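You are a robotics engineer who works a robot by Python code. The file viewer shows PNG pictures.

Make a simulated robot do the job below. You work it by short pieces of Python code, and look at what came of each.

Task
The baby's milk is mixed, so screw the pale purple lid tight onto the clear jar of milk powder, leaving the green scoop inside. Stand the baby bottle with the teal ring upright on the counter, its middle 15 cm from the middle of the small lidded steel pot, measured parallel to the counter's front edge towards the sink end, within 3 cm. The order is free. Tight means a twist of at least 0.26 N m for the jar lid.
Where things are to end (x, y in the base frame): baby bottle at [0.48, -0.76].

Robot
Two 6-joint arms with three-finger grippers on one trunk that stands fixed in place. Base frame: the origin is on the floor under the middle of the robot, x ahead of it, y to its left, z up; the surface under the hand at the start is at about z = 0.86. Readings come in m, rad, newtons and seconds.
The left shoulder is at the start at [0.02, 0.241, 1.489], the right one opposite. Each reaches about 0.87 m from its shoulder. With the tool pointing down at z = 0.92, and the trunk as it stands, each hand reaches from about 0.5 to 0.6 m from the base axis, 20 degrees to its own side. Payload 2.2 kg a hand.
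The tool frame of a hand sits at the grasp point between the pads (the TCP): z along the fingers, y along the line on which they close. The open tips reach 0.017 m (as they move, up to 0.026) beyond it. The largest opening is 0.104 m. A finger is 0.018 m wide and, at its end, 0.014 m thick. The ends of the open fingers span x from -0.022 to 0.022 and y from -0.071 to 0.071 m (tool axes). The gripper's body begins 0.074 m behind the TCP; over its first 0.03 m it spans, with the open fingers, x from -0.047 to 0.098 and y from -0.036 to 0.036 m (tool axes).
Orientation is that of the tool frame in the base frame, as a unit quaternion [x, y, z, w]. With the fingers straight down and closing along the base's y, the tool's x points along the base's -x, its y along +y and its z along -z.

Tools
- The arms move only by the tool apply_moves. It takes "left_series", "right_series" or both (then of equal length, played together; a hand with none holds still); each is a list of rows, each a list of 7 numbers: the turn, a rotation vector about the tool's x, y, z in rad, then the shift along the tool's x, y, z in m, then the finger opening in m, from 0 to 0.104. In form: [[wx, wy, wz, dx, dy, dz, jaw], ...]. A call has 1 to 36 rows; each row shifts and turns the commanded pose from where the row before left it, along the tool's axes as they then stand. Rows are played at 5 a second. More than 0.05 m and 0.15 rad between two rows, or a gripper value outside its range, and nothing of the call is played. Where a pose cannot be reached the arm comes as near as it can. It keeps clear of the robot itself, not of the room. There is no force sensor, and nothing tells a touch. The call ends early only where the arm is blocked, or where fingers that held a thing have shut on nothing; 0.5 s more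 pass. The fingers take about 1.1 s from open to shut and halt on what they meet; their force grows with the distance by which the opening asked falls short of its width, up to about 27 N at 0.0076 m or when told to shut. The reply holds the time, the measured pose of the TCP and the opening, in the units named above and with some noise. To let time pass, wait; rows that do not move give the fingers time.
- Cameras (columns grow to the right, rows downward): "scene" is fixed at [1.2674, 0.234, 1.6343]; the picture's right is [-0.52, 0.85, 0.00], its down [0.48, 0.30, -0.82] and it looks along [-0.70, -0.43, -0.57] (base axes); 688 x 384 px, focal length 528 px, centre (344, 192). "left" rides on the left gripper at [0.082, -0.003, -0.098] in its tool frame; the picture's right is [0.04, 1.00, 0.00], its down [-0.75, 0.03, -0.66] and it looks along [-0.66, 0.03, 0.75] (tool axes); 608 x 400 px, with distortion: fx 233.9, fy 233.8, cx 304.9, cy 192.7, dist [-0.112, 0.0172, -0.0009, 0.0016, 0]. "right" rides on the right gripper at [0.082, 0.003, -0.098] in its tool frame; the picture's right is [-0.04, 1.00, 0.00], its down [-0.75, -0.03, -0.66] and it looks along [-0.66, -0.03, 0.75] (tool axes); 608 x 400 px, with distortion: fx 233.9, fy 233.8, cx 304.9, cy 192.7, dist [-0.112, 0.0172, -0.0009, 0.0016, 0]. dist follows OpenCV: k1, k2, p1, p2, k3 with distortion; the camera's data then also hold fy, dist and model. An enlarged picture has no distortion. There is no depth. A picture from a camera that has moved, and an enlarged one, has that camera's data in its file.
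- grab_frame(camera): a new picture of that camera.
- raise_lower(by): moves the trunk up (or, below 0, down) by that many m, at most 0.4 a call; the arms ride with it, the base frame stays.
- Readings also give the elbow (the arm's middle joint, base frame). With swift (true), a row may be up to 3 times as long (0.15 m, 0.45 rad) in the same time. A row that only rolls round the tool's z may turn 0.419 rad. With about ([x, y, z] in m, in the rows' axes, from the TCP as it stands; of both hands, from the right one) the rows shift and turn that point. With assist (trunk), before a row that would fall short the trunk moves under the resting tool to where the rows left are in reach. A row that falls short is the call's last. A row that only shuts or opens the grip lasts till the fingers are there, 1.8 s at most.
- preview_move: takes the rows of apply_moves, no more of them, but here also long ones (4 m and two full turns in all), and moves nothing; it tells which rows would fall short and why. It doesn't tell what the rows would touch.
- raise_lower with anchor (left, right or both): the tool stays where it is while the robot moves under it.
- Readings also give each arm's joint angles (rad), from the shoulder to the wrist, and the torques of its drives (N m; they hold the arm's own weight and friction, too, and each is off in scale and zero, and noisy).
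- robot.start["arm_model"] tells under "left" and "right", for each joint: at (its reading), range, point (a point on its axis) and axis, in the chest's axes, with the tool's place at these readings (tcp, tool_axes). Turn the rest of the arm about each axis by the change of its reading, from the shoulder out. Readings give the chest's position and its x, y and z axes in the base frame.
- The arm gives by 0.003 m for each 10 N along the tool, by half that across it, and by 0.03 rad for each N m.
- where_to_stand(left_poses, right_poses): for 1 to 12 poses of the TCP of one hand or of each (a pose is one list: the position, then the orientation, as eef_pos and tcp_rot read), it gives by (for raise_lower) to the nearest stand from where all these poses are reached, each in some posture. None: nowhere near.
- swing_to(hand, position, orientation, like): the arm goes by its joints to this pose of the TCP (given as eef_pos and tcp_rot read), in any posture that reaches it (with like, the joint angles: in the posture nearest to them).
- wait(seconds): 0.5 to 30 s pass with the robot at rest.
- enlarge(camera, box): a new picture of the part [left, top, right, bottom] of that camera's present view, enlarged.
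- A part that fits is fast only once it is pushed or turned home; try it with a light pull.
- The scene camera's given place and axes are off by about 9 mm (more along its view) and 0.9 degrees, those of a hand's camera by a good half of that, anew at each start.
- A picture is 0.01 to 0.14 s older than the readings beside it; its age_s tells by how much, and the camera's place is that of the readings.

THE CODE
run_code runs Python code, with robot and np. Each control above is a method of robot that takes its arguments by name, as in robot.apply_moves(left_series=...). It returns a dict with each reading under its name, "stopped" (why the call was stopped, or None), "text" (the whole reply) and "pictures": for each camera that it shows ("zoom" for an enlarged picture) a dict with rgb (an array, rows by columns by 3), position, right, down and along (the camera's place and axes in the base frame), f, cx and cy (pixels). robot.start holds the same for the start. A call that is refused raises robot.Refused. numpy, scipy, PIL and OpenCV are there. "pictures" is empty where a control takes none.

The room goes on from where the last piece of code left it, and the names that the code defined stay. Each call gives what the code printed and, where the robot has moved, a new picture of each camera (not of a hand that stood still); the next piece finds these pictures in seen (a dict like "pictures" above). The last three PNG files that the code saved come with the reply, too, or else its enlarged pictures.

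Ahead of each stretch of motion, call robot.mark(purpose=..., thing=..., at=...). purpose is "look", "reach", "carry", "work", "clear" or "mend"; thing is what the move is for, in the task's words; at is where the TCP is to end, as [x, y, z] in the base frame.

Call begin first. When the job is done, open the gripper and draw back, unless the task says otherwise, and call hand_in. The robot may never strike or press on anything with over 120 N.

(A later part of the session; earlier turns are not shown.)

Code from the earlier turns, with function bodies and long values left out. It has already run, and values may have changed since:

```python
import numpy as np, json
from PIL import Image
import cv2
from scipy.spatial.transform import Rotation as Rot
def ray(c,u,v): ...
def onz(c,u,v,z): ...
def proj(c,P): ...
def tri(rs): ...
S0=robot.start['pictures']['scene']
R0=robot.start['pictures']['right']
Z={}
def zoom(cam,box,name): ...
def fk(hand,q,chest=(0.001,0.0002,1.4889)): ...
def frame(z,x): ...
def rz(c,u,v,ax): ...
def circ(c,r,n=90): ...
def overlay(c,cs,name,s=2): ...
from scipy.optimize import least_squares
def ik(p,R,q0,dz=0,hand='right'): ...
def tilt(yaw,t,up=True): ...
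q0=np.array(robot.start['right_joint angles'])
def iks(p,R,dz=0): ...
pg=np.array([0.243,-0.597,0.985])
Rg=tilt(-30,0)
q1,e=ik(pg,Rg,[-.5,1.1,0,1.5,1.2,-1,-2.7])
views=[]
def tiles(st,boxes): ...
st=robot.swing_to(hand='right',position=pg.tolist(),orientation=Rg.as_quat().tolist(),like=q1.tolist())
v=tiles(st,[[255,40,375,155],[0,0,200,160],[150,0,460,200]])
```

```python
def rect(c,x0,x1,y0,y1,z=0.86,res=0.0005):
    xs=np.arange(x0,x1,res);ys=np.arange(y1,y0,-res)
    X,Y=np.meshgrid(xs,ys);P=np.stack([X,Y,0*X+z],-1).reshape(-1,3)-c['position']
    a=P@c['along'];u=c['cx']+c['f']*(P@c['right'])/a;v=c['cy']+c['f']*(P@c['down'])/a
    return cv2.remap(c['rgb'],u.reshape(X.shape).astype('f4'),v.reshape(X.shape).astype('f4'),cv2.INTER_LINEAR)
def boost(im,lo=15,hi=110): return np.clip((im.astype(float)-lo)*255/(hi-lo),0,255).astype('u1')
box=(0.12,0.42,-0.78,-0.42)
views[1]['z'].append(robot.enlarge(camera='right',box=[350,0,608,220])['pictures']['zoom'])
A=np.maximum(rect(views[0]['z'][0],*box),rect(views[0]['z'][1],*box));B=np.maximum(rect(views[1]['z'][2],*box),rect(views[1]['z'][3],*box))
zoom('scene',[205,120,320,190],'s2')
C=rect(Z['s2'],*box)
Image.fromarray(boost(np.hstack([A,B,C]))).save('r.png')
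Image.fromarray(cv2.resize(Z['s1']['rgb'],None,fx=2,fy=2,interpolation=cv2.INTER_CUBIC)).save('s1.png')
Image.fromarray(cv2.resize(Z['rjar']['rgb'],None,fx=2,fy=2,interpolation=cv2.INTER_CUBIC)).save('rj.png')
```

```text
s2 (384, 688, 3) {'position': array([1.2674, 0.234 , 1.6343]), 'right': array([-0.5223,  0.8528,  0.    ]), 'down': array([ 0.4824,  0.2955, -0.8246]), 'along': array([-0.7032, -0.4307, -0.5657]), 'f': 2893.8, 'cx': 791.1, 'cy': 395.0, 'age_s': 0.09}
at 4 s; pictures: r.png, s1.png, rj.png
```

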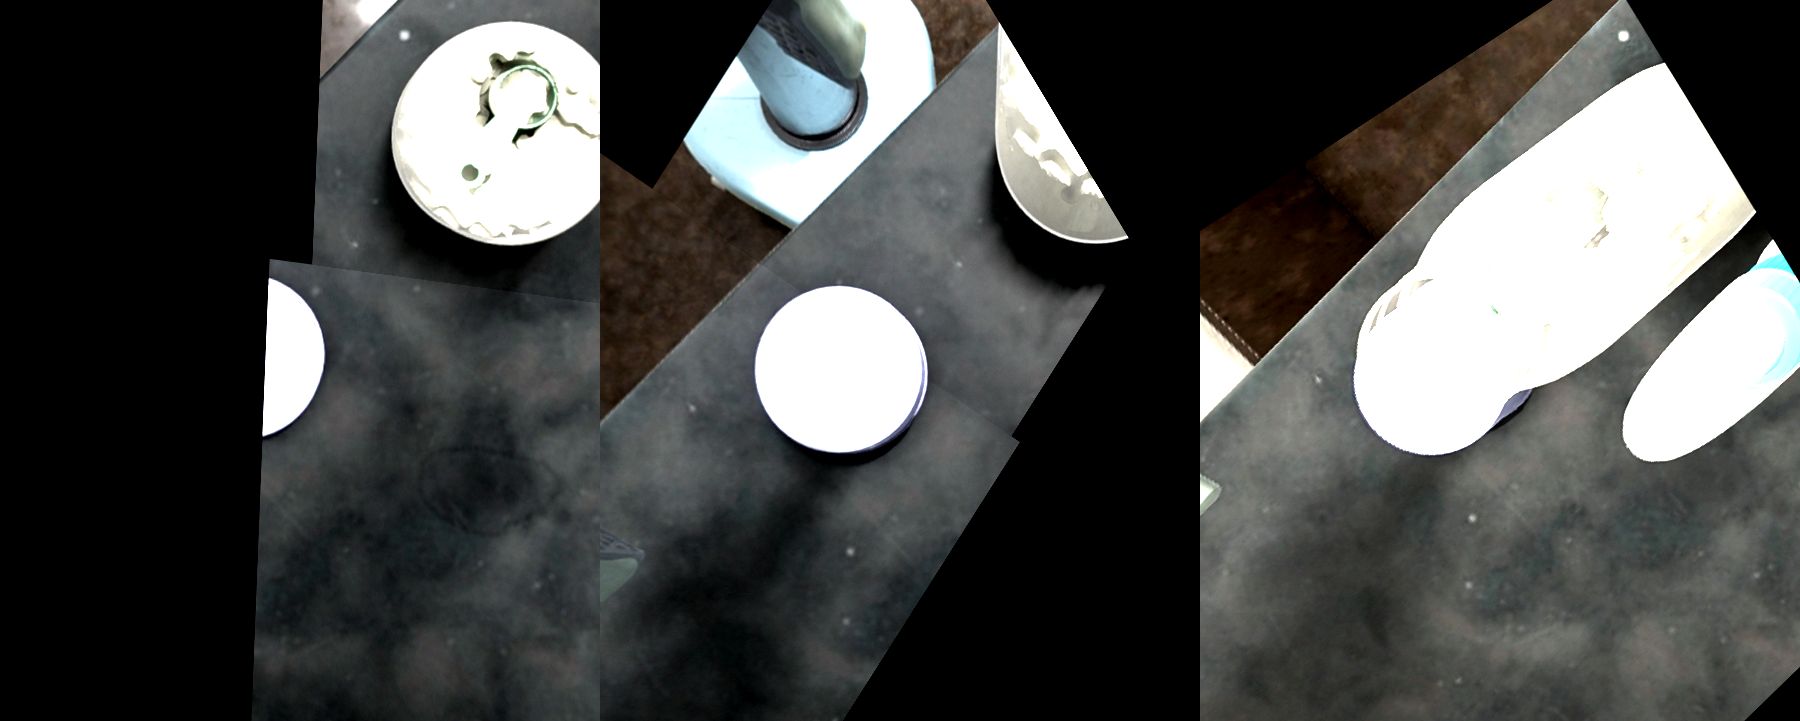

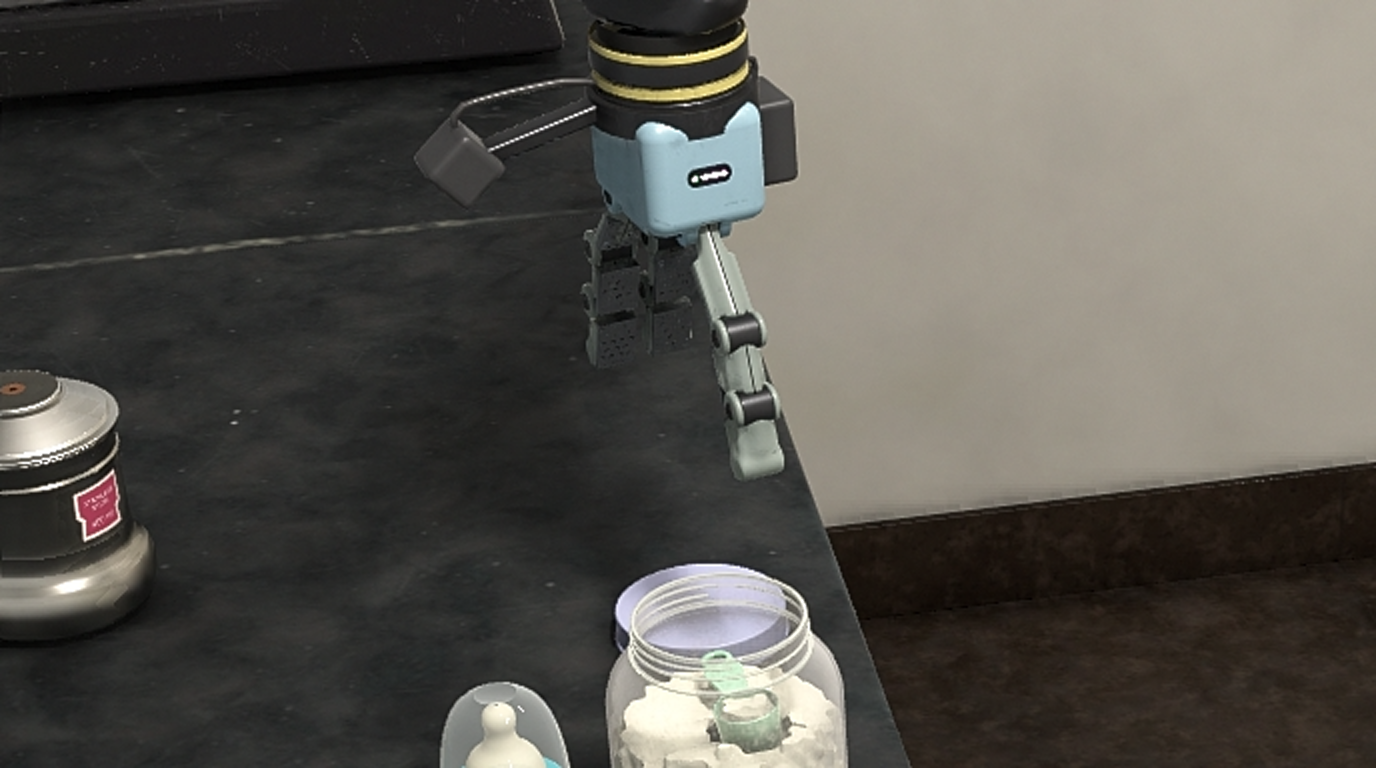

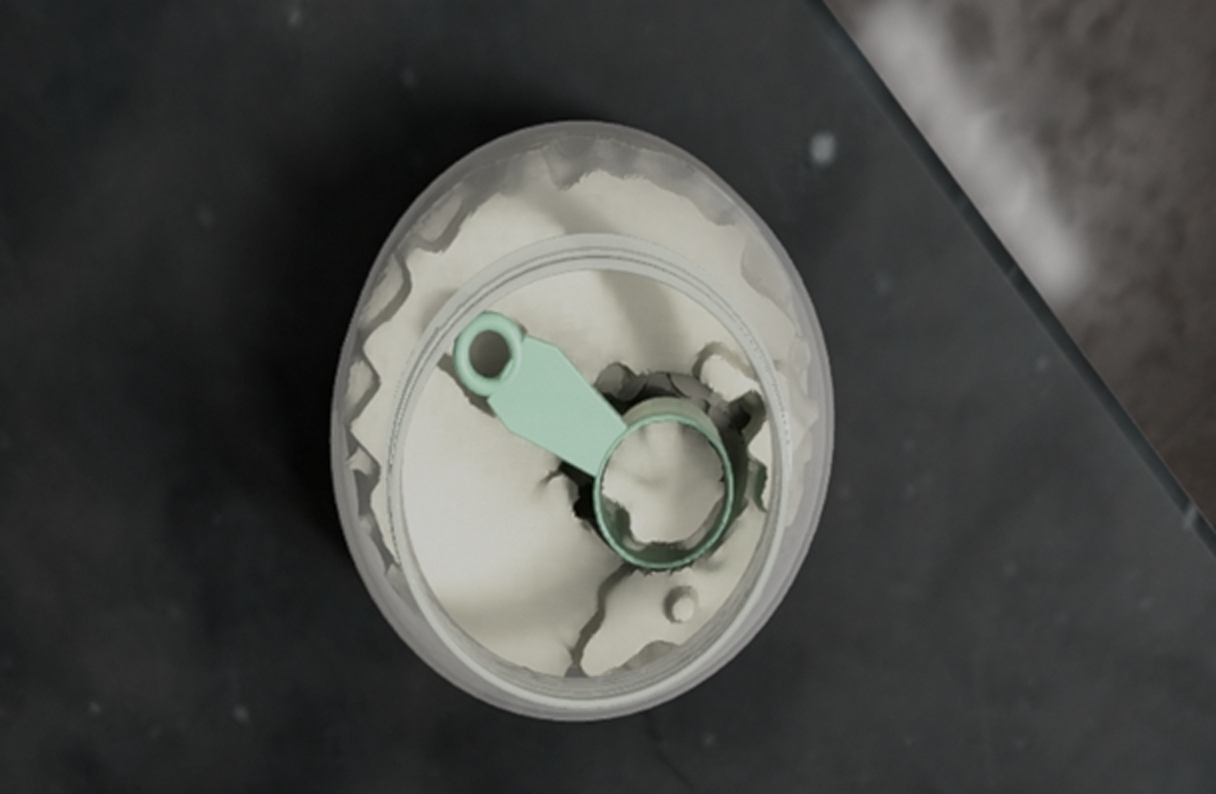

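```python
zoom('scene',[90,150,300,290],'s3')
box2=(0.45,0.85,-0.9,-0.25)
A=rect(views[0]['z'][2],*box2,res=0.0006);C=rect(Z['s3'],*box2,res=0.0006)
Image.fromarray(boost(np.hstack([A,C]),15,150)).save('r.png')
zoom('scene',[258,90,310,140],'s1f')
Image.fromarray(cv2.resize(boost(Z['s1f']['rgb'],0,170),None,fx=2,fy=2,interpolation=cv2.INTER_CUBIC)).save('s1.png')
zf=robot.enlarge(camera='right',box=[150,110,520,330])['pictures']['zoom'];views[1]['zf']=zf
Image.fromarray(cv2.resize(boost(zf['rgb'],0,120),None,fx=2,fy=2,interpolation=cv2.INTER_CUBIC)).save('f.png')
```

```text
s3 (384, 688, 3) {'position': array([1.2674, 0.234 , 1.6343]), 'right': array([-0.5223,  0.8528,  0.    ]), 'down': array([ 0.4824,  0.2955, -0.8246]), 'along': array([-0.7032, -0.4307, -0.5657]), 'f': 1446.9, 'cx': 752.7, 'cy': 115.2, 'age_s': 0.09}
s1f (384, 688, 3) {'position': array([1.2674, 0.234 , 1.6343]), 'right': array([-0.5223,  0.8528,  0.    ]), 'down': array([ 0.4824,  0.2955, -0.8246]), 'along': array([-0.7032, -0.4307, -0.5657]), 'f': 4051.3, 'cx': 804.8, 'cy': 783.4, 'age_s': 0.09}
at 4 s; pictures: r.png, s1.png, f.png
```

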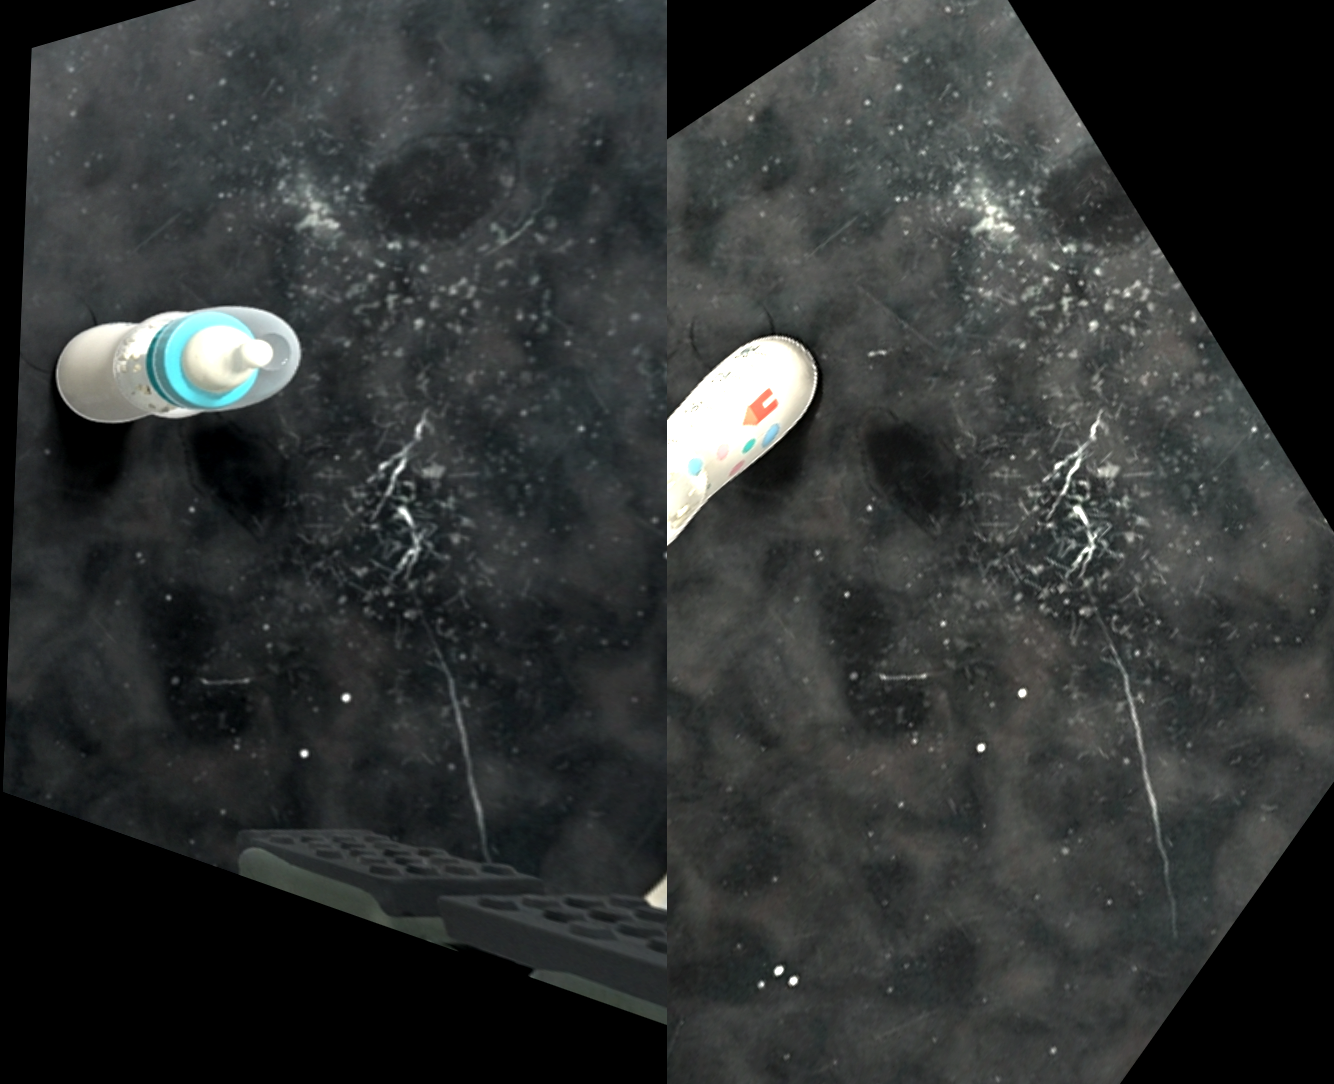

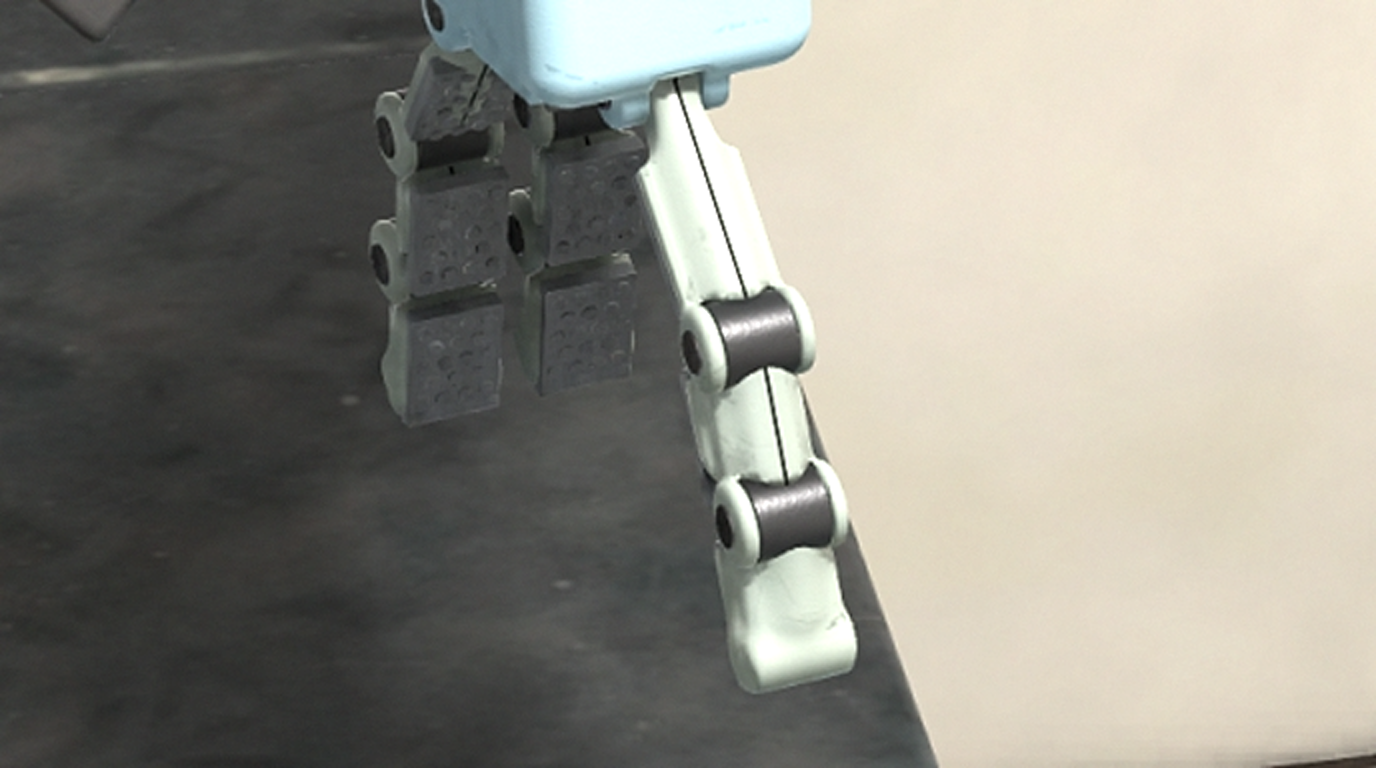

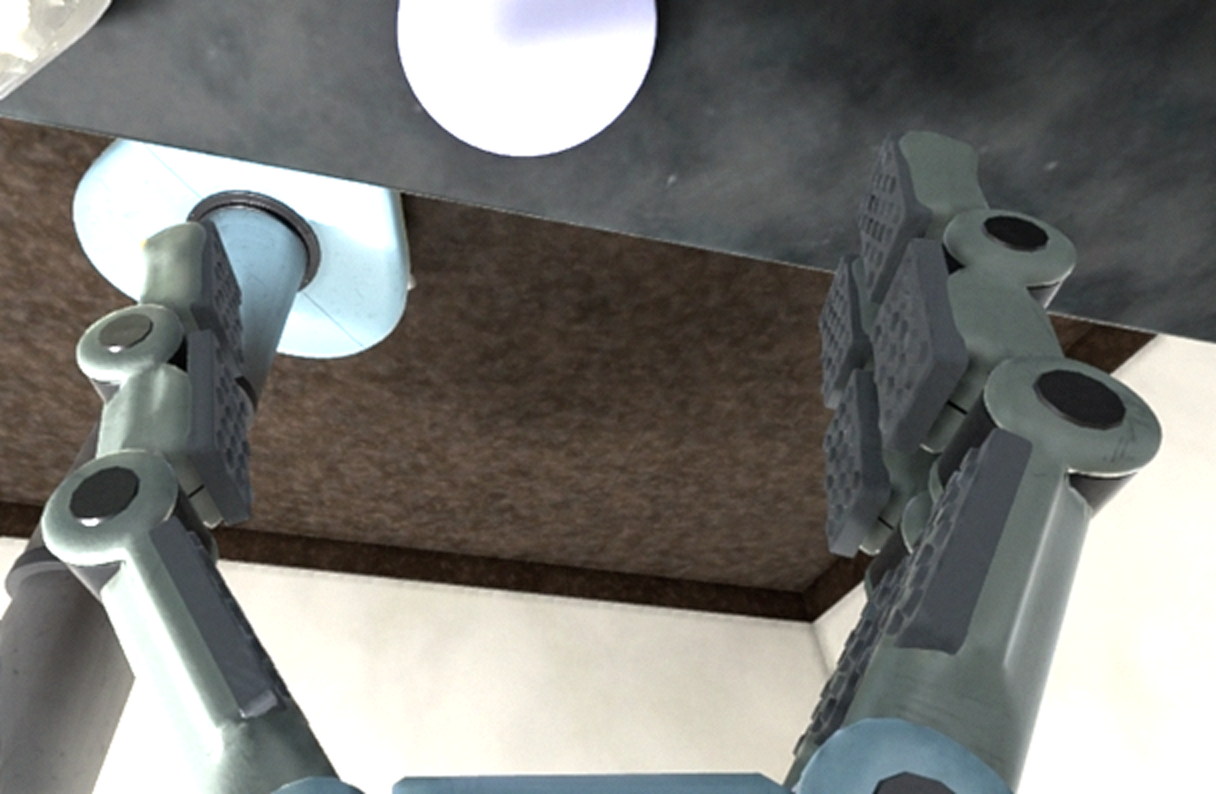

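```python
def r2(c,u,v): return ray(c,(u+.5)/2-.5,(v+.5)/2-.5)
def campos(vi): return S0['position'] if vi=='s' else views[vi]['full']['position']
def rr(vi,u,v,bx,res):
    P=np.array([bx[0]+u*res,bx[3]-v*res,0.86]);p=np.array(campos(vi));d=P-p;return p,d/np.linalg.norm(d)
PT=[] # (on_counter,[(view,ray)])
for m in [[(0,404,35),('s',423,36)],[(0,354,245),(1,358,265)],[(0,321,291),(1,320,311)],[(0,375,202),(1,381,221)],[(1,250,551),('s',272,518)],[(1,246,621),('s',268,585)],[(1,92,408),('s',118,380)]]:
    PT.append((True,[(vi,rr(vi,u,v,box,0.0005)) for vi,u,v in m]))
for a,b in [((346,697),(1022,693)),((304,753),(981,747)),((192,510),(870,508)),((168,597),(847,594)),((222,82),(898,87)),((583,431),(1254,429)),((189,97),(867,102))]:
    PT.append((True,[(0,rr(0,*a,box2,0.0006)),('s',rr('s',b[0]-667,b[1],box2,0.0006))]))
PT.append((False,[('s',ray(Z['spot'],311,93)),(0,ray(Z['rpot'],247,246))]))
PT.append((False,[('s',ray(Z['sjar'],124,178)),(0,ray(Z['rbot'],320,309))]))
PT.append((False,[('s',ray(Z['sjar'],326,133)),(0,r2(Z['rjar'],489,354)),(1,r2(views[1]['z'][1],735,445))]))
def edgepts(c,mask,n=40):
    cs,_=cv2.findContours(mask.astype('u1'),cv2.RETR_EXTERNAL,cv2.CHAIN_APPROX_NONE);k=max(cs,key=cv2.contourArea)[:,0]
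    return k[np.linspace(0,len(k)-1,n).astype(int)]
c=views[1]['z'][0]
CI={'lidtop':[(1,r2(c,*p)) for p in [(606,142),(700,156),(800,220),(870,330),(886,430),(860,550),(760,664),(596,716),(450,671),(350,560),(320,440),(400,233),(500,163)]]+[('s',r2(Z['sjar'],*p)) for p in [(466,185),(490,144),(560,107),(630,96),(700,102),(750,124)]],
 'lidbot':[(1,r2(c,*p)) for p in [(606,110),(500,131),(420,184),(360,266),(700,125)]]+[(0,ray(Z['rlid'],*p)) for p in [(320,68),(380,58),(430,31),(460,2)]],
 'mouth':[(1,r2(views[1]['z'][1],*p)) for p in [(40,82),(200,140),(400,272),(560,425),(645,570),(650,660),(540,729),(400,703),(200,604),(50,492)]]+[(0,r2(Z['rjar'],*p)) for p in [(590,264),(480,310),(410,420),(397,500),(440,630),(575,701),(700,655),(770,545),(777,440),(720,320)]]+[('s',r2(Z['sjar'],*p)) for p in [(495,205),(540,147),(660,116),(770,135),(819,190),(780,248),(660,279),(540,257)]]}
CI0={'lidtop':[0.243,-0.597,0.878,0.038],'lidbot':[0.243,-0.597,0.862,0.04],'mouth':[0.364,-0.491,0.955,0.034]}
TOOL=[(1,1,r2(views[1]['zf'],889,134),[0.022,0.052,0.017]),(1,1,r2(views[1]['zf'],212,221),[0.009,-0.052,0.017]),('s',1,r2(Z['s1f'],410,425),[0.022,0.052,0.017]),('s',1,r2(Z['s1f'],633,374),[-0.022,0.052,0.017])]
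def vpose(x,vi):
    e=x[13+6*vi:19+6*vi] if vi<NV else np.zeros(6)
    return views[vi]['p']+e[:3],Rot.from_rotvec(e[3:]).as_matrix()@views[vi]['R'].as_matrix()
def corr(x,vi,r):
    p,d=r
    if vi=='s': return p+x[6:9],Rot.from_rotvec(x[9:12]).apply(d)
    R=views[vi]['R'].as_matrix();pt=R.T@(p-views[vi]['p'])+x[0:3];dt=Rot.from_rotvec(x[3:6]).apply(R.T@d)
    P,M=vpose(x,vi);return P+M@pt,M@dt
def circ_res(p,d,c):
    X=p+d*(c[2]-p[2])/d[2];n=X[:2]-c[:2];L=np.linalg.norm(n);n=np.r_[n/L,0];t=np.cross([0,0,1],n)
    m=np.cross(t,d);m/=np.linalg.norm(m);return (L-c[3])*abs(m@n)
def BA():
    global NV
    NV=len(views);names=list(CI);o=13+6*NV
    def f(x):
        r=list(x[0:3]/0.003)+list(x[3:6]/0.007)+list(x[6:9]/0.008)+list(x[9:12]/0.012)+[(x[12]-0.86)/0.004]
        for i in range(NV): r+=list(x[13+6*i:16+6*i]/0.0004)+list(x[16+6*i:19+6*i]/0.0015)
        for on,obs in PT:
            rs=[corr(x,vi,q) for vi,q in obs];X,_=tri(rs)
            if on: X=np.mean([p+d*(x[12]-p[2])/d[2] for p,d in rs],0)
            for p,d in rs: r+=list(np.cross(X-p,d)/0.0004)
        for k,nm in enumerate(names):
            c=x[o+4*k:o+4*k+4]
            for vi,q in CI[nm]: r.append(circ_res(*corr(x,vi,q),c)/0.0005)
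        r+=list((x[o:o+2]-x[o+4:o+6])/0.0001)+[(x[o+6]-x[12]-0.0015)/0.001]
        for vi,vj,q,T in TOOL:
            p,d=corr(x,vi,q);P,M=vpose(x,vj);r+=list(np.cross(P+M@T-p,d)/0.001)
        return np.array(r)
    x0=np.r_[np.zeros(12),0.86,np.zeros(6*NV),np.concatenate([CI0[n] for n in names])]
    s=least_squares(f,x0,x_scale=0.001,loss='soft_l1');sd=np.sqrt(np.diag(np.linalg.inv(s.jac.T@s.jac)))
    x=s.x;print('rms',np.sqrt(np.mean(s.fun**2)),'max',np.abs(s.fun).max());print('hand',x[:6],sd[:6]);print('scene',x[6:12],sd[6:12]);print('counter',x[12],sd[12]);print(x[13:o].reshape(-1,6))
    for k,nm in enumerate(names): print(nm,x[o+4*k:o+4*k+4],sd[o+4*k:o+4*k+4])
    print('tool res',s.fun[-3*len(TOOL):])
    return x
X=BA()
for on,obs in PT:
    if not on: print(tri([corr(X,vi,q) for vi,q in obs]))
```

```text
rms 0.8831638400294101 max 5.065353957317097
hand [-0.0037 -0.0053  0.0127  0.0029  0.0004  0.0071] [0.0007 0.0009 0.0011 0.0024 0.0022 0.0056]
scene [-0.0033 -0.0113 -0.0089 -0.0033  0.     -0.0063] [0.0052 0.0064 0.003  0.0015 0.0013 0.0055]
counter 0.8541620695365961 0.0013030192033487854
[[-0.0002  0.0001  0.0001  0.0007  0.0002 -0.0007]
 [ 0.0002 -0.     -0.      0.0007 -0.0003  0.0006]]
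lidtop [ 0.2458 -0.6007  0.8675  0.0376] [0.0007 0.0006 0.0014 0.0003]
lidbot [ 0.2458 -0.6007  0.8555  0.0388] [0.0008 0.0006 0.0016 0.0005]
mouth [ 0.3649 -0.4958  0.9534  0.0334] [0.0006 0.0007 0.0011 0.0002]
tool res [-5.0654  2.7899  3.2182  2.0335 -2.6302 -2.7163 -0.2271 -0.4229  0.917
 -0.1196 -0.6685  1.0606]
(array([ 0.3724, -0.8717,  0.9596]), [np.float64(0.00027183495427827536), np.float64(0.00027183495427844396)])
(array([ 0.5093, -0.4823,  0.995 ]), [np.float64(3.560212830992884e-06), np.float64(3.560212831069498e-06)])
(array([ 0.3473, -0.5129,  0.9209]), [np.float64(0.0005572727591671755), np.float64(0.0005583167490272464), np.float64(0.0007498133068754157)])
at 4 s; pictures: none, as the robot has not moved
```

```python
TOOL0=TOOL;TOOL=[]
X=BA()
def toolray(vi,vj,q):
    p,d=corr(X,vi,q);P,M=vpose(X,vj);return M.T@(p-P),M.T@d
for vi,vj,q,T in TOOL0:
    p,d=toolray(vi,vj,q);print(vi,T,p+d*(T[1]-p[1])/d[1],p+d*(T[0]-p[0])/d[0])
print(tri([toolray(*TOOL0[0][:3]),toolray(*TOOL0[2][:3])]))
for nm,a,b in [('f1 distal',(1016,232),(380,265)),('f1 prox',(1079,398),(386,135)),('th distal',(126,331),(724,526)),('th prox',(104,492),(692,352))]:
    print(nm,tri([toolray(1,1,r2(views[1]['zf'],*a)),toolray('s',1,r2(Z['s1f'],*b))]))
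```

```text
rms 0.6024758171844655 max 2.444058627229478
hand [-0.0028 -0.0052  0.0022  0.0028 -0.      0.0006] [0.0007 0.0009 0.0033 0.0023 0.0022 0.005 ]
scene [-0.0064 -0.0035  0.0018 -0.0033  0.0004  0.0005] [0.0054 0.0053 0.0041 0.0015 0.0013 0.0049]
counter 0.8637880618729978 0.0034503719000647942
[[ 0.     -0.      0.0001  0.0004 -0.     -0.0006]
 [-0.      0.     -0.0001  0.0004 -0.0003  0.0007]]
lidtop [ 0.2459 -0.6014  0.8772  0.0377] [0.0007 0.0006 0.0035 0.0003]
lidbot [ 0.2459 -0.6014  0.8652  0.039 ] [0.0007 0.0006 0.0036 0.0005]
mouth [ 0.3645 -0.4954  0.9633  0.0334] [0.0006 0.0006 0.0033 0.0002]
tool res [-0.9385 -1.7409  0.7471  0.4069 -0.0007  0.084  -0.7982 -0.4388  0.2293
 -0.2769  0.0334  0.0384  0.947   0.043  -0.0557  0.2088  0.2505 -0.0228
 -0.4228 -0.0118  0.0759 -0.2966  0.236  -0.1708  0.4446  0.3853 -0.2019
 -0.0013 -0.2169  0.1136  0.1636 -0.1038  0.2283 -0.0216  0.0966 -0.2124
 -0.0909 -0.4506 -2.4441  0.3453  0.432   2.3431  0.6322 -0.3991  1.227
 -0.0651  0.3575 -1.099  -0.5526 -0.0221  0.3408 -0.0769  0.0117 -0.1799
  0.1985 -0.2907  0.0722  0.0615  0.1583 -0.0393 -0.1597  0.0962  0.1602
 -0.051  -0.0563 -0.0938  0.1826  0.6107 -0.0631  0.5144 -0.4716  0.0487
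  0.3125  0.0577  0.0807  0.008  -0.0432 -0.0604  0.1084  0.1648  0.1528
  0.0813 -0.1142 -0.1059  0.2117  0.4994  0.4202  0.1878 -0.3364 -0.283
  0.6189 -0.1149 -0.086  -0.1118  0.0969  0.0725 -0.1358 -0.9469 -0.5011
 -1.0487  0.9366  0.4957 -1.0426  0.0799  0.8067  0.3896 -0.065  -0.6568
  0.5249  0.4463 -0.1753 -0.3036 -0.5425 -0.1617  0.041  -0.1071 -0.0165
  0.1461  0.1158  0.1072  0.0905 -0.5196  1.0827 -0.4675  1.3561 -0.2807
  0.1954 -1.7199 -0.2209 -0.5804  0.0519  0.144  -0.4806 -0.4764 -0.2069
  0.745   0.158   0.2592 -0.5267 -0.2601  0.2209  0.3788  0.3968  0.0051
 -1.1351  0.0247  0.4504  0.6295 -0.4385  0.0447  0.2895 -0.0855 -0.9044
  0.2201  0.0019  0.0444  0.1571  0.0224  0.9659 -0.3529 -1.8073 -0.962
  0.0214  0.5589  0.5731 -0.6088 -0.7856  0.0974  0.4026 -0.4289 -1.1628
 -0.3888  0.3075 -0.1587 -0.6165 -0.7738 -0.8793 -0.448   1.5714  0.8495
  0.6338  0.4411  1.7542  2.3619  0.9148  0.115   0.0098  0.0872 -0.1226]
1 [0.022, 0.052, 0.017] [ 0.0305  0.052  -0.0065] [0.022  0.0613 0.0091]
1 [0.009, -0.052, 0.017] [ 0.0155 -0.052  -0.    ] [ 0.009  -0.0573  0.0098]
s [0.022, 0.052, 0.017] [0.0244 0.052  0.0067] [0.022  0.0587 0.0102]
s [-0.022, 0.052, 0.017] [-0.0194  0.052   0.0068] [-0.022   0.0587  0.0103]
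(array([0.0202, 0.0634, 0.0126]), [np.float64(0.00013280123768021017), np.float64(0.0001328012376802539)])
f1 distal (array([ 0.0219,  0.0667, -0.0186]), [np.float64(0.0002671231710728684), np.float64(0.00026712317107281084)])
f1 prox (array([ 0.0222,  0.0564, -0.0481]), [np.float64(9.906648917177041e-05), np.float64(9.906648917174367e-05)])
th distal (array([ 0.0094, -0.0608, -0.0198]), [np.float64(0.00014307569122601682), np.float64(0.0001430756912260794)])
th prox (array([ 0.0094, -0.0514, -0.0483]), [np.float64(2.5549439668409694e-05), np.float64(2.5549439668446543e-05)])
at 4 s; pictures: none, as the robot has not moved
```

```python
zf=views[1]['zf']
TOOL=[]
for a,b,T in [((1016,232),(380,265),[0.022,0.0638,-0.0148]),((1079,398),(386,135),[0.022,0.0539,-0.0438]),((126,331),(724,526),[0.0093,-0.0638,-0.0148]),((104,492),(692,352),[0.0093,-0.0539,-0.0438]),((889,134),(410,425),[0.0203,0.0606,0.017])]:
    TOOL+=[(1,1,r2(zf,*a),T),('s',1,r2(Z['s1f'],*b),T)]
X=BA()
for on,obs in PT:
    if not on: print(tri([corr(X,vi,q) for vi,q in obs]))
```

```text
rms 0.637778414981243 max 2.7564966015522674
hand [-0.0031 -0.0067  0.0074  0.0003 -0.0007  0.0046] [0.0005 0.0007 0.0006 0.0021 0.0019 0.004 ]
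scene [-0.0037 -0.0091 -0.0043 -0.0034  0.0006 -0.0044] [0.0046 0.0044 0.0027 0.0014 0.0013 0.0039]
counter 0.8593388416182609 0.001025756502222376
[[ 0.      0.0004  0.0001  0.0005 -0.     -0.0006]
 [-0.     -0.0003 -0.      0.0005 -0.0002  0.0003]]
lidtop [ 0.2462 -0.6006  0.8727  0.0376] [0.0006 0.0006 0.0011 0.0003]
lidbot [ 0.2462 -0.6006  0.8607  0.0389] [0.0006 0.0006 0.0014 0.0004]
mouth [ 0.3651 -0.4957  0.9585  0.0333] [0.0005 0.0006 0.0008 0.0002]
tool res [-0.2103  0.2644  0.1255  0.2353 -0.2712 -0.0032 -0.1749 -0.0889  0.3343
  0.0201 -0.0636  0.0586 -0.9535  0.4628  0.9106 -0.834   0.3934  0.8143
 -0.9899 -0.021   0.6943 -0.294   0.0015  0.479  -0.5538  0.7812  0.2339
 -0.2415  0.281   0.0012]
(array([ 0.3734, -0.8713,  0.9647]), [np.float64(8.06121605225767e-05), np.float64(8.061216052245987e-05)])
(array([ 0.5096, -0.4819,  1.    ]), [np.float64(0.00010171278839463963), np.float64(0.00010171278839457677)])
(array([ 0.3475, -0.5127,  0.926 ]), [np.float64(0.0005434074544035512), np.float64(0.00043583104384922424), np.float64(0.0007030804385673202)])
at 4 s; pictures: none, as the robot has not moved
```

```python
from scipy.spatial.transform import Slerp
def pose(s): return np.array(s['right_eef_pos']),Rot.from_quat(s['right_tcp_rot'])
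def rows_from(p,R,way):
    rows=[]
    for P,Q,j in way:
        rows.append([*(R.inv()*Q).as_rotvec(),*R.inv().apply(np.array(P)-p),float(j)]);p,R=np.array(P),Q
    return [[float(a) for a in r] for r in rows]
def ease(n): 
    s=np.arange(1,n+1)/n;return 0.5-0.5*np.cos(np.pi*s)
def line(p,R,P,Q,j0,j1,n):
    sl=Slerp([0,1],Rot.concatenate([R,Q]))
    return [(p+(np.array(P)-p)*s,sl(min(s,1)),j0+(j1-j0)*s) for s in ease(n)]
def show(s):
    p,R=pose(s);M=R.as_matrix()
    print('t',s['t'],'stop',s['stopped'],'p',p,'yaw',round(np.degrees(np.arctan2(M[1,0],M[0,0])),1),'z',M[:,2],'w',s['right_gripper_width'],'\n  q',s['right_joint angles'],'tau',s['right_joint torques'],'chest',s['chest position'][2])
p,R=pose(st)
Pl=np.array([0.2462,-0.6006,0.884])
rows=rows_from(p,R,line(p,R,Pl,Rg,0.092,0.092,8))
print(robot.preview_move(right_series=rows)['text'])
robot.mark(purpose='reach',thing='pale purple lid',at=Pl.tolist())
st=robot.apply_moves(right_series=rows);show(st)
```

```text
every row is in reach
t 6.1 stop None p [ 0.2457 -0.6028  0.8853] yaw -30.1 z [ 0.0005  0.0019 -1.    ] w 0.0919 
  q [-0.255, 0.843, 0.0, 1.21, 0.955, -1.087, -2.92] tau [4.0, 18.61, 0.08, 3.49, -0.22, 0.0, -0.05] chest 1.4889
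at 6 s; pictures: scene, right
```

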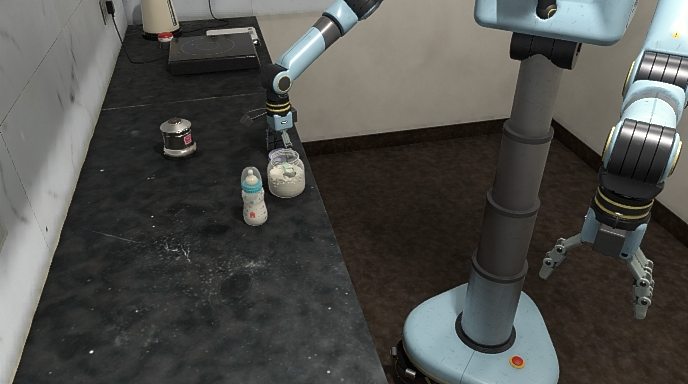

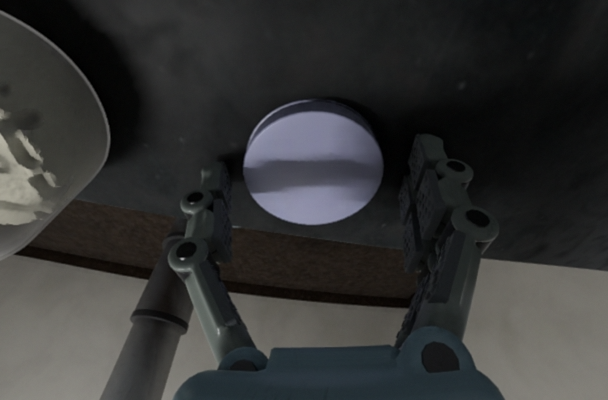

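```python
v=tiles(st,[[225,85,400,240],[160,110,520,290],[100,0,520,230]])
for i,z in enumerate(v['z']): Image.fromarray(cv2.resize(boost(z['rgb'],0,[200,110,110][i]),None,fx=2,fy=2,interpolation=cv2.INTER_CUBIC)).save(f'a{i}.png')
print([z['position'] for z in v['z']],v['full']['position'],seen['right']['position'])
```

```text
[array([ 0.3139, -0.6464,  0.9812]), array([ 0.3139, -0.6464,  0.9812]), array([ 0.3139, -0.6464,  0.9812])] [ 0.3139 -0.6464  0.9812] [ 0.313  -0.646   0.9827]
at 7 s; pictures: a0.png, a1.png, a2.png
```

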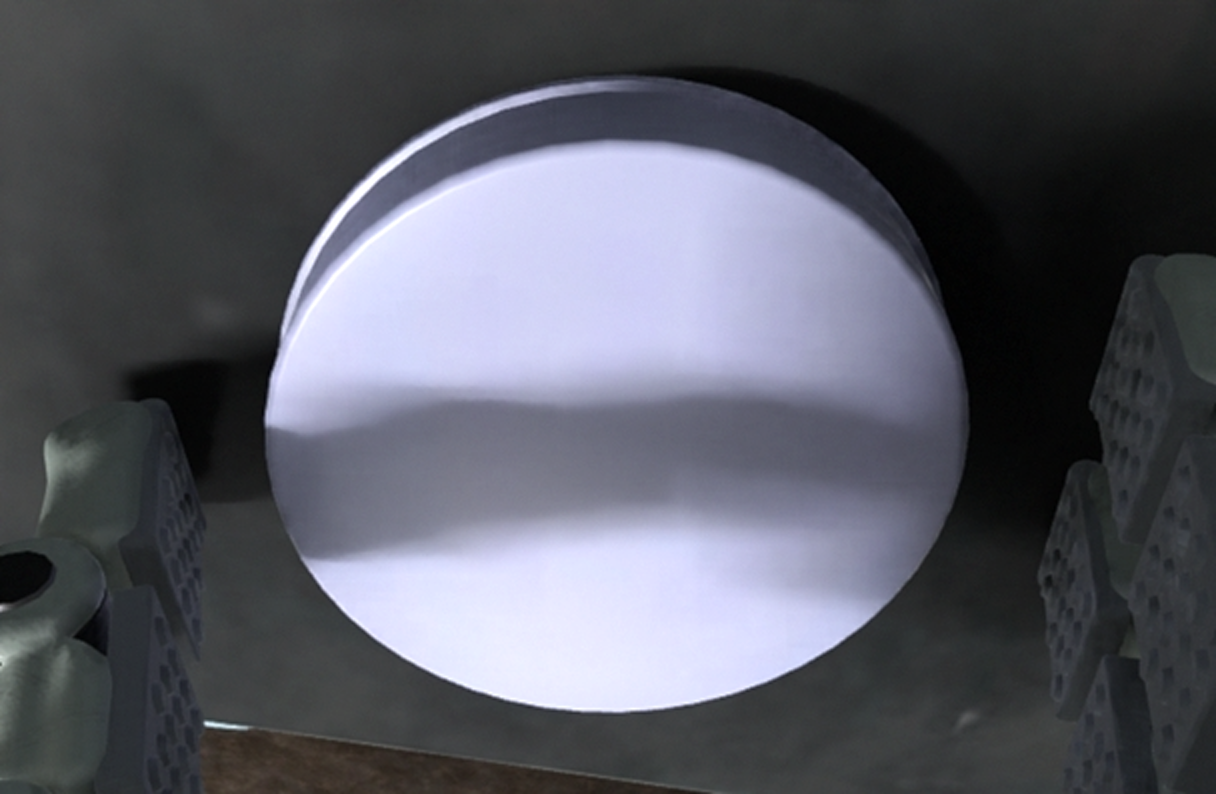

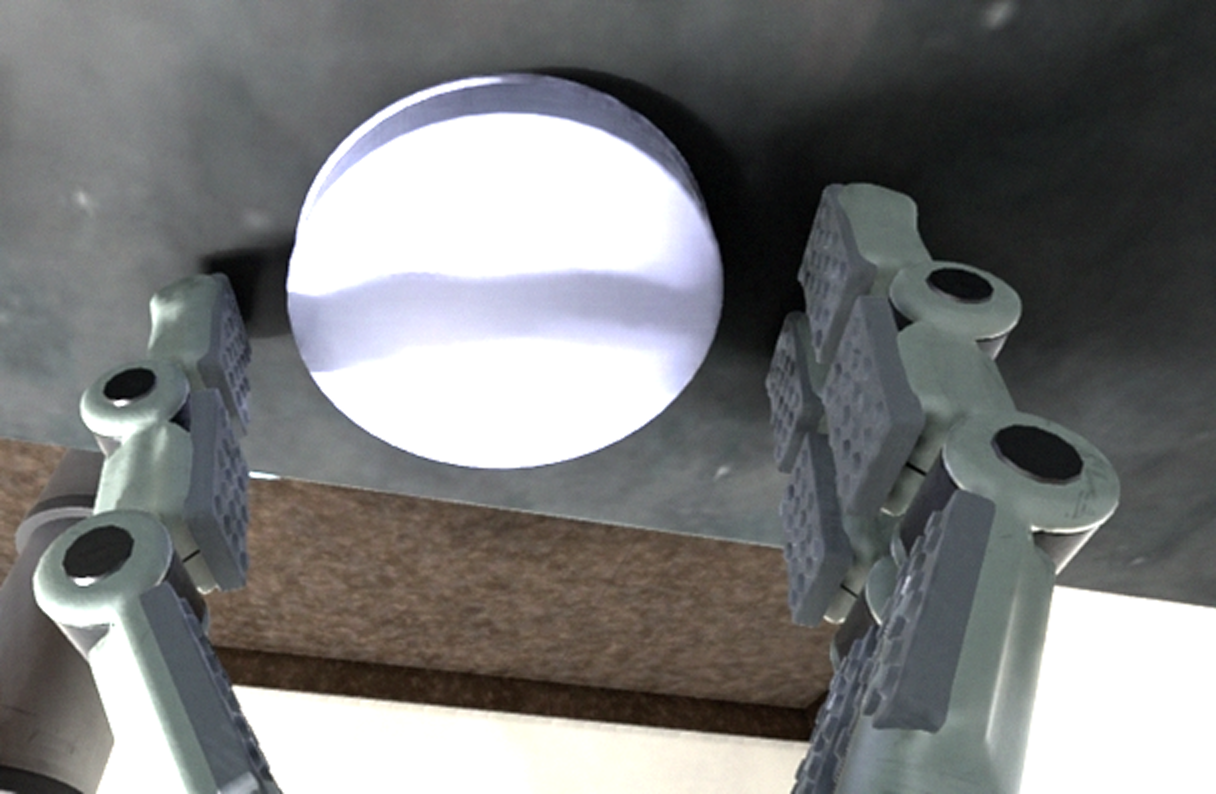

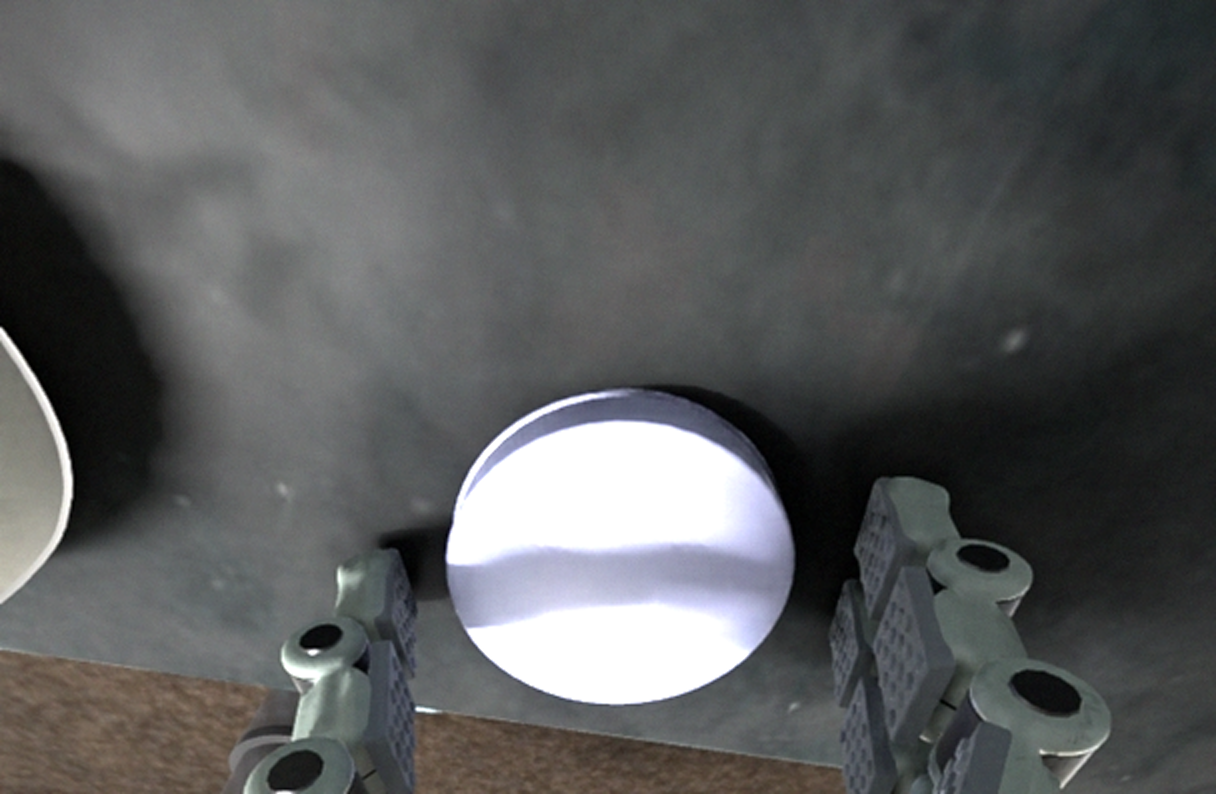

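```python
def camR(c): return Rot.from_matrix(np.stack([c['right'],c['down'],c['along']],1))
p0,Q0=pose(robot.start)
mt=Q0.inv().apply(R0['position']-p0);mR=Q0.inv()*camR(R0);print(mt,mR.as_matrix())
c=st['pictures'].get('right');
if c is not None:
    p_,Q_=pose(st);print(Q_.inv().apply(c['position']-p_),(Q_.inv()*camR(c)).as_matrix())
    mt=(mt+Q_.inv().apply(c['position']-p_))/2;mR=Rot.concatenate([mR,Q_.inv()*camR(c)]).mean()
def toolpose(c):
    R=camR(c)*mR.inv();return c['position']-R.apply(mt),R
for v in views:
    a,b=toolpose(v['full']);print(v['p'],a,(v['R'].inv()*b).as_rotvec());v['p'],v['R']=a,b
def tiles(boxes):
    v={'z':[robot.enlarge(camera='right',box=b)['pictures']['zoom'] for b in boxes]}
    v['full']=robot.grab_frame(camera='right')['pictures']['right'];v['p'],v['R']=toolpose(v['full'])
    views.append(v);return v
c=views[2]['z'][0];c2=views[2]['z'][2]
CI['lidtop']+=[(2,r2(c,*p)) for p in [(620,141),(740,156),(850,208),(940,320),(967,430),(930,555),(800,670),(610,712),(440,678),(310,570),(266,430),(330,272),(470,173)]]
CI['lidbot']+=[(2,r2(c,*p)) for p in [(620,76),(500,95),(400,149),(320,232),(740,92)]]
PT[1][1].append((2,r2(c2,284,490)));PT[2][1].append((2,r2(c2,421,504)));PT[3][1].append((2,r2(c2,183,501)));PT[4][1].append((2,r2(c2,1014,341)));PT[6][1].append((2,r2(c2,794,707)))
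X=BA()
P,M=vpose(X,2);o=13+6*NV
print('tcp',P,'lid in tool',M.T@(X[o:o+3]-P))
for (u,v_),x in [((1137,259),0.0203),((1091,407),0.0045),((1072,466),-0.0045),((162,402),0.0075),((207,526),-0.0075),((1183,400),0.021)]:
    p,d=toolray(2,2,r2(c,u,v_));print(p+d*(x-p[0])/d[0])
```

```text
[ 0.0821  0.0032 -0.0986] [[-0.0378 -0.7538 -0.6561]
 [ 0.9993 -0.0272 -0.0263]
 [ 0.002  -0.6566  0.7543]]
[ 0.3717 -0.5071  1.2189] [ 0.3717 -0.5071  1.2189] [ 0.  0. -0.]
[ 0.2445 -0.5963  0.9846] [ 0.243  -0.5965  0.9829] [-0.0006 -0.0013  0.0059]
[ 0.2457 -0.6028  0.8853] [ 0.2443 -0.6025  0.8827] [-0.0042 -0.001   0.0003]
rms 0.6456229600791675 max 3.211683052633326
hand [-0.004  -0.0064  0.0085  0.0016  0.001   0.0072] [0.0004 0.0006 0.0005 0.0021 0.0019 0.0041]
scene [-0.0046 -0.0127 -0.0066 -0.0039  0.0004 -0.0062] [0.0044 0.0043 0.0026 0.0014 0.0012 0.004 ]
counter 0.8588008317999608 0.0008204700174215673
[[-0.0001  0.0001  0.      0.0004 -0.0001 -0.0004]
 [ 0.0002 -0.0013  0.0003  0.0006 -0.0002  0.0006]
 [-0.0001  0.0004 -0.0003 -0.0001 -0.0002 -0.0003]]
lidtop [ 0.2462 -0.6011  0.8723  0.0375] [0.0006 0.0006 0.0009 0.0002]
lidbot [ 0.2462 -0.6011  0.8595  0.0388] [0.0006 0.0006 0.0014 0.0004]
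mouth [ 0.3651 -0.4965  0.9578  0.0333] [0.0005 0.0006 0.0007 0.0002]
tool res [ 0.0519 -0.0881 -0.022   0.17   -0.4363  0.3345  0.0129 -0.1438  0.0443
 -0.013  -0.2067  0.3239  0.0165  0.2024  0.2273 -0.86    0.4495  0.7887
 -0.1142 -0.0784 -0.0491 -0.2981  0.0368  0.4408 -0.1838  0.1661  0.1008
 -0.3371  0.1128  0.3758]
tcp [ 0.2442 -0.6021  0.8824] lid in tool [ 0.0012 -0.0019  0.0101]
[0.0203 0.0526 0.0203]
[0.0045 0.0506 0.0167]
[-0.0045  0.0511  0.018 ]
[ 0.0075 -0.0529  0.0199]
[-0.0075 -0.0506  0.0159]
[ 0.021   0.0465 -0.0066]
at 7 s; pictures: none, as the robot has not moved
```

```python
st=robot.apply_moves(right_series=[[0,0,0,0.001,-0.0017,0,0.084],[0,0,0,0,0,0,0.06]]);show(st)
v=tiles([[215,85,425,245]])
Image.fromarray(cv2.resize(boost(v['z'][0]['rgb'],0,190),None,fx=2,fy=2,interpolation=cv2.INTER_CUBIC)).save('a0.png');print(v['p'])
```

```text
t 8.1 stop None p [ 0.2473 -0.6014  0.8838] yaw -30.1 z [ 0.0005  0.0019 -1.    ] w 0.0724 
  q [-0.248, 0.838, 0.0, 1.208, 0.946, -1.093, -2.918] tau [4.86, 18.64, 0.29, 3.25, -0.04, -0.1, -0.08] chest 1.4889
[ 0.2466 -0.5999  0.8846]
at 9 s; pictures: scene, right, a0.png
```

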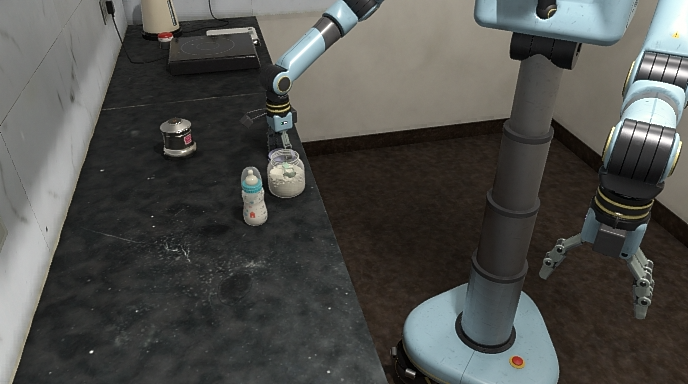

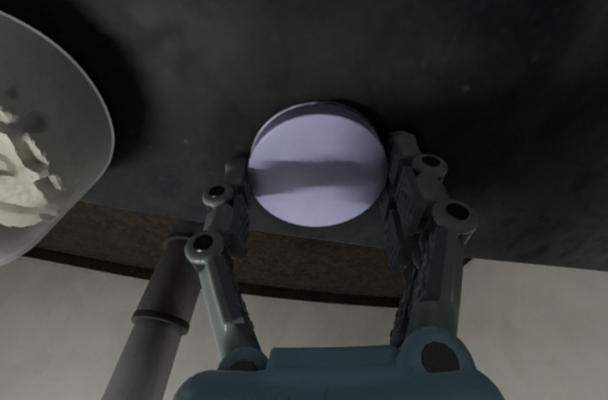

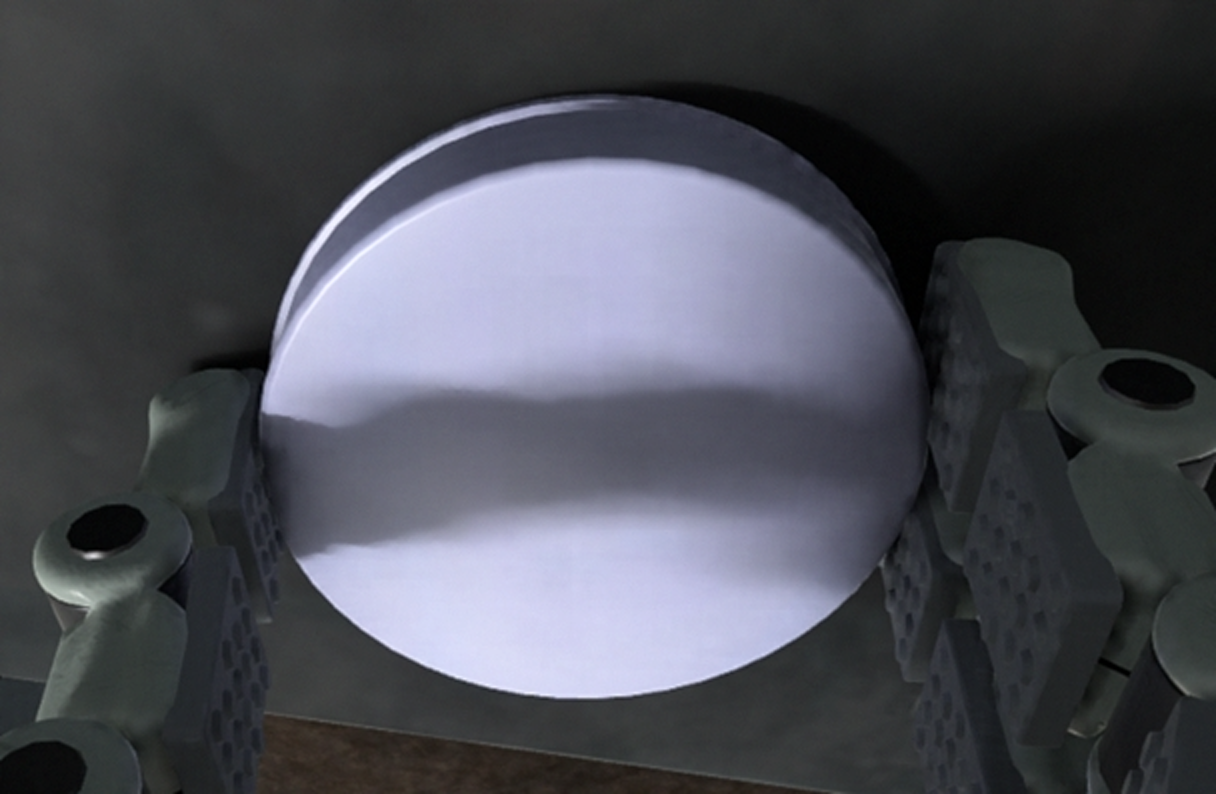

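```python
LOG=[]
def fkp(s): 
    P,M,_=fk('right',s['right_joint angles'],np.array([0.001,0.0002,s['chest position'][2]]));return P,M
for q,r in [([-0.585,1.246,0,1.564,1.251,-0.983,-2.627],[[0.2445,-0.5963,0.9846],[0.243,-0.5965,0.9829]]),([-0.255,0.843,0,1.21,0.955,-1.087,-2.92],[[0.2457,-0.6028,0.8853],[0.2443,-0.6025,0.8827]]),(st['right_joint angles'],[[0.2473,-0.6014,0.8838],[0.2466,-0.5999,0.8846],toolpose(seen['right'])[0]])]:
    print(fk('right',q)[0],np.mean(r,0)-fk('right',q)[0])
cp=np.array([0.2467,-0.6005,0.884]);cR=Rg
def bez(P,n):
    P=np.array(P,float);from math import comb
    t=np.linspace(0,1,400);k=len(P)-1;C=sum(comb(k,i)*((1-t)**(k-i)*t**i)[:,None]*P[i] for i in range(k+1))
    L=np.r_[0,np.cumsum(np.linalg.norm(np.diff(C,axis=0),axis=1))]
    return np.stack([np.interp(ease(n)*L[-1],L,C[:,j]) for j in range(3)],1)
Ph=np.array([0.3651,-0.496,1.003]);Rh=tilt(-18,0)
n=14;pts=bez([cp,cp+[0,0,0.08],cp+[0.005,0.005,0.15],Ph+[-0.03,-0.027,0.02],Ph],n)
way=[(P,tilt(-30+12*s,0),0.06) for P,s in zip(pts,ease(n))]
for P in pts: print(P,round(np.linalg.norm(P[:2]-Ph[:2]),3),round(P[2]-0.0245,3))
rows=rows_from(cp,cR,way);print(robot.preview_move(right_series=rows)['text'])
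```

```text
[ 0.2438 -0.5968  0.9856] [-0.0001  0.0004 -0.0018]
[ 0.2459 -0.6016  0.8862] [-0.0009 -0.001  -0.0022]
[ 0.2473 -0.6007  0.8858] [-0.0005  0.0003 -0.0014]
[ 0.2467 -0.6005  0.8872] 0.158 0.863
[ 0.2468 -0.6004  0.8965] 0.158 0.872
[ 0.2471 -0.6001  0.9115] 0.157 0.887
[ 0.2484 -0.5989  0.9313] 0.156 0.907
[ 0.252  -0.5957  0.9547] 0.151 0.93
[ 0.26   -0.5886  0.979 ] 0.14 0.954
[ 0.2744 -0.576   0.9992] 0.121 0.975
[ 0.2933 -0.5593  1.0112] 0.096 0.987
[ 0.313  -0.542   1.0155] 0.07 0.991
[ 0.3309 -0.5263  1.0149] 0.046 0.99
[ 0.3457 -0.5133  1.0117] 0.026 0.987
[ 0.3565 -0.5037  1.0077] 0.012 0.983
[ 0.363  -0.4979  1.0043] 0.003 0.98
[ 0.3651 -0.496   1.003 ] 0.0 0.978
every row is in reach
at 9 s; pictures: scene
```

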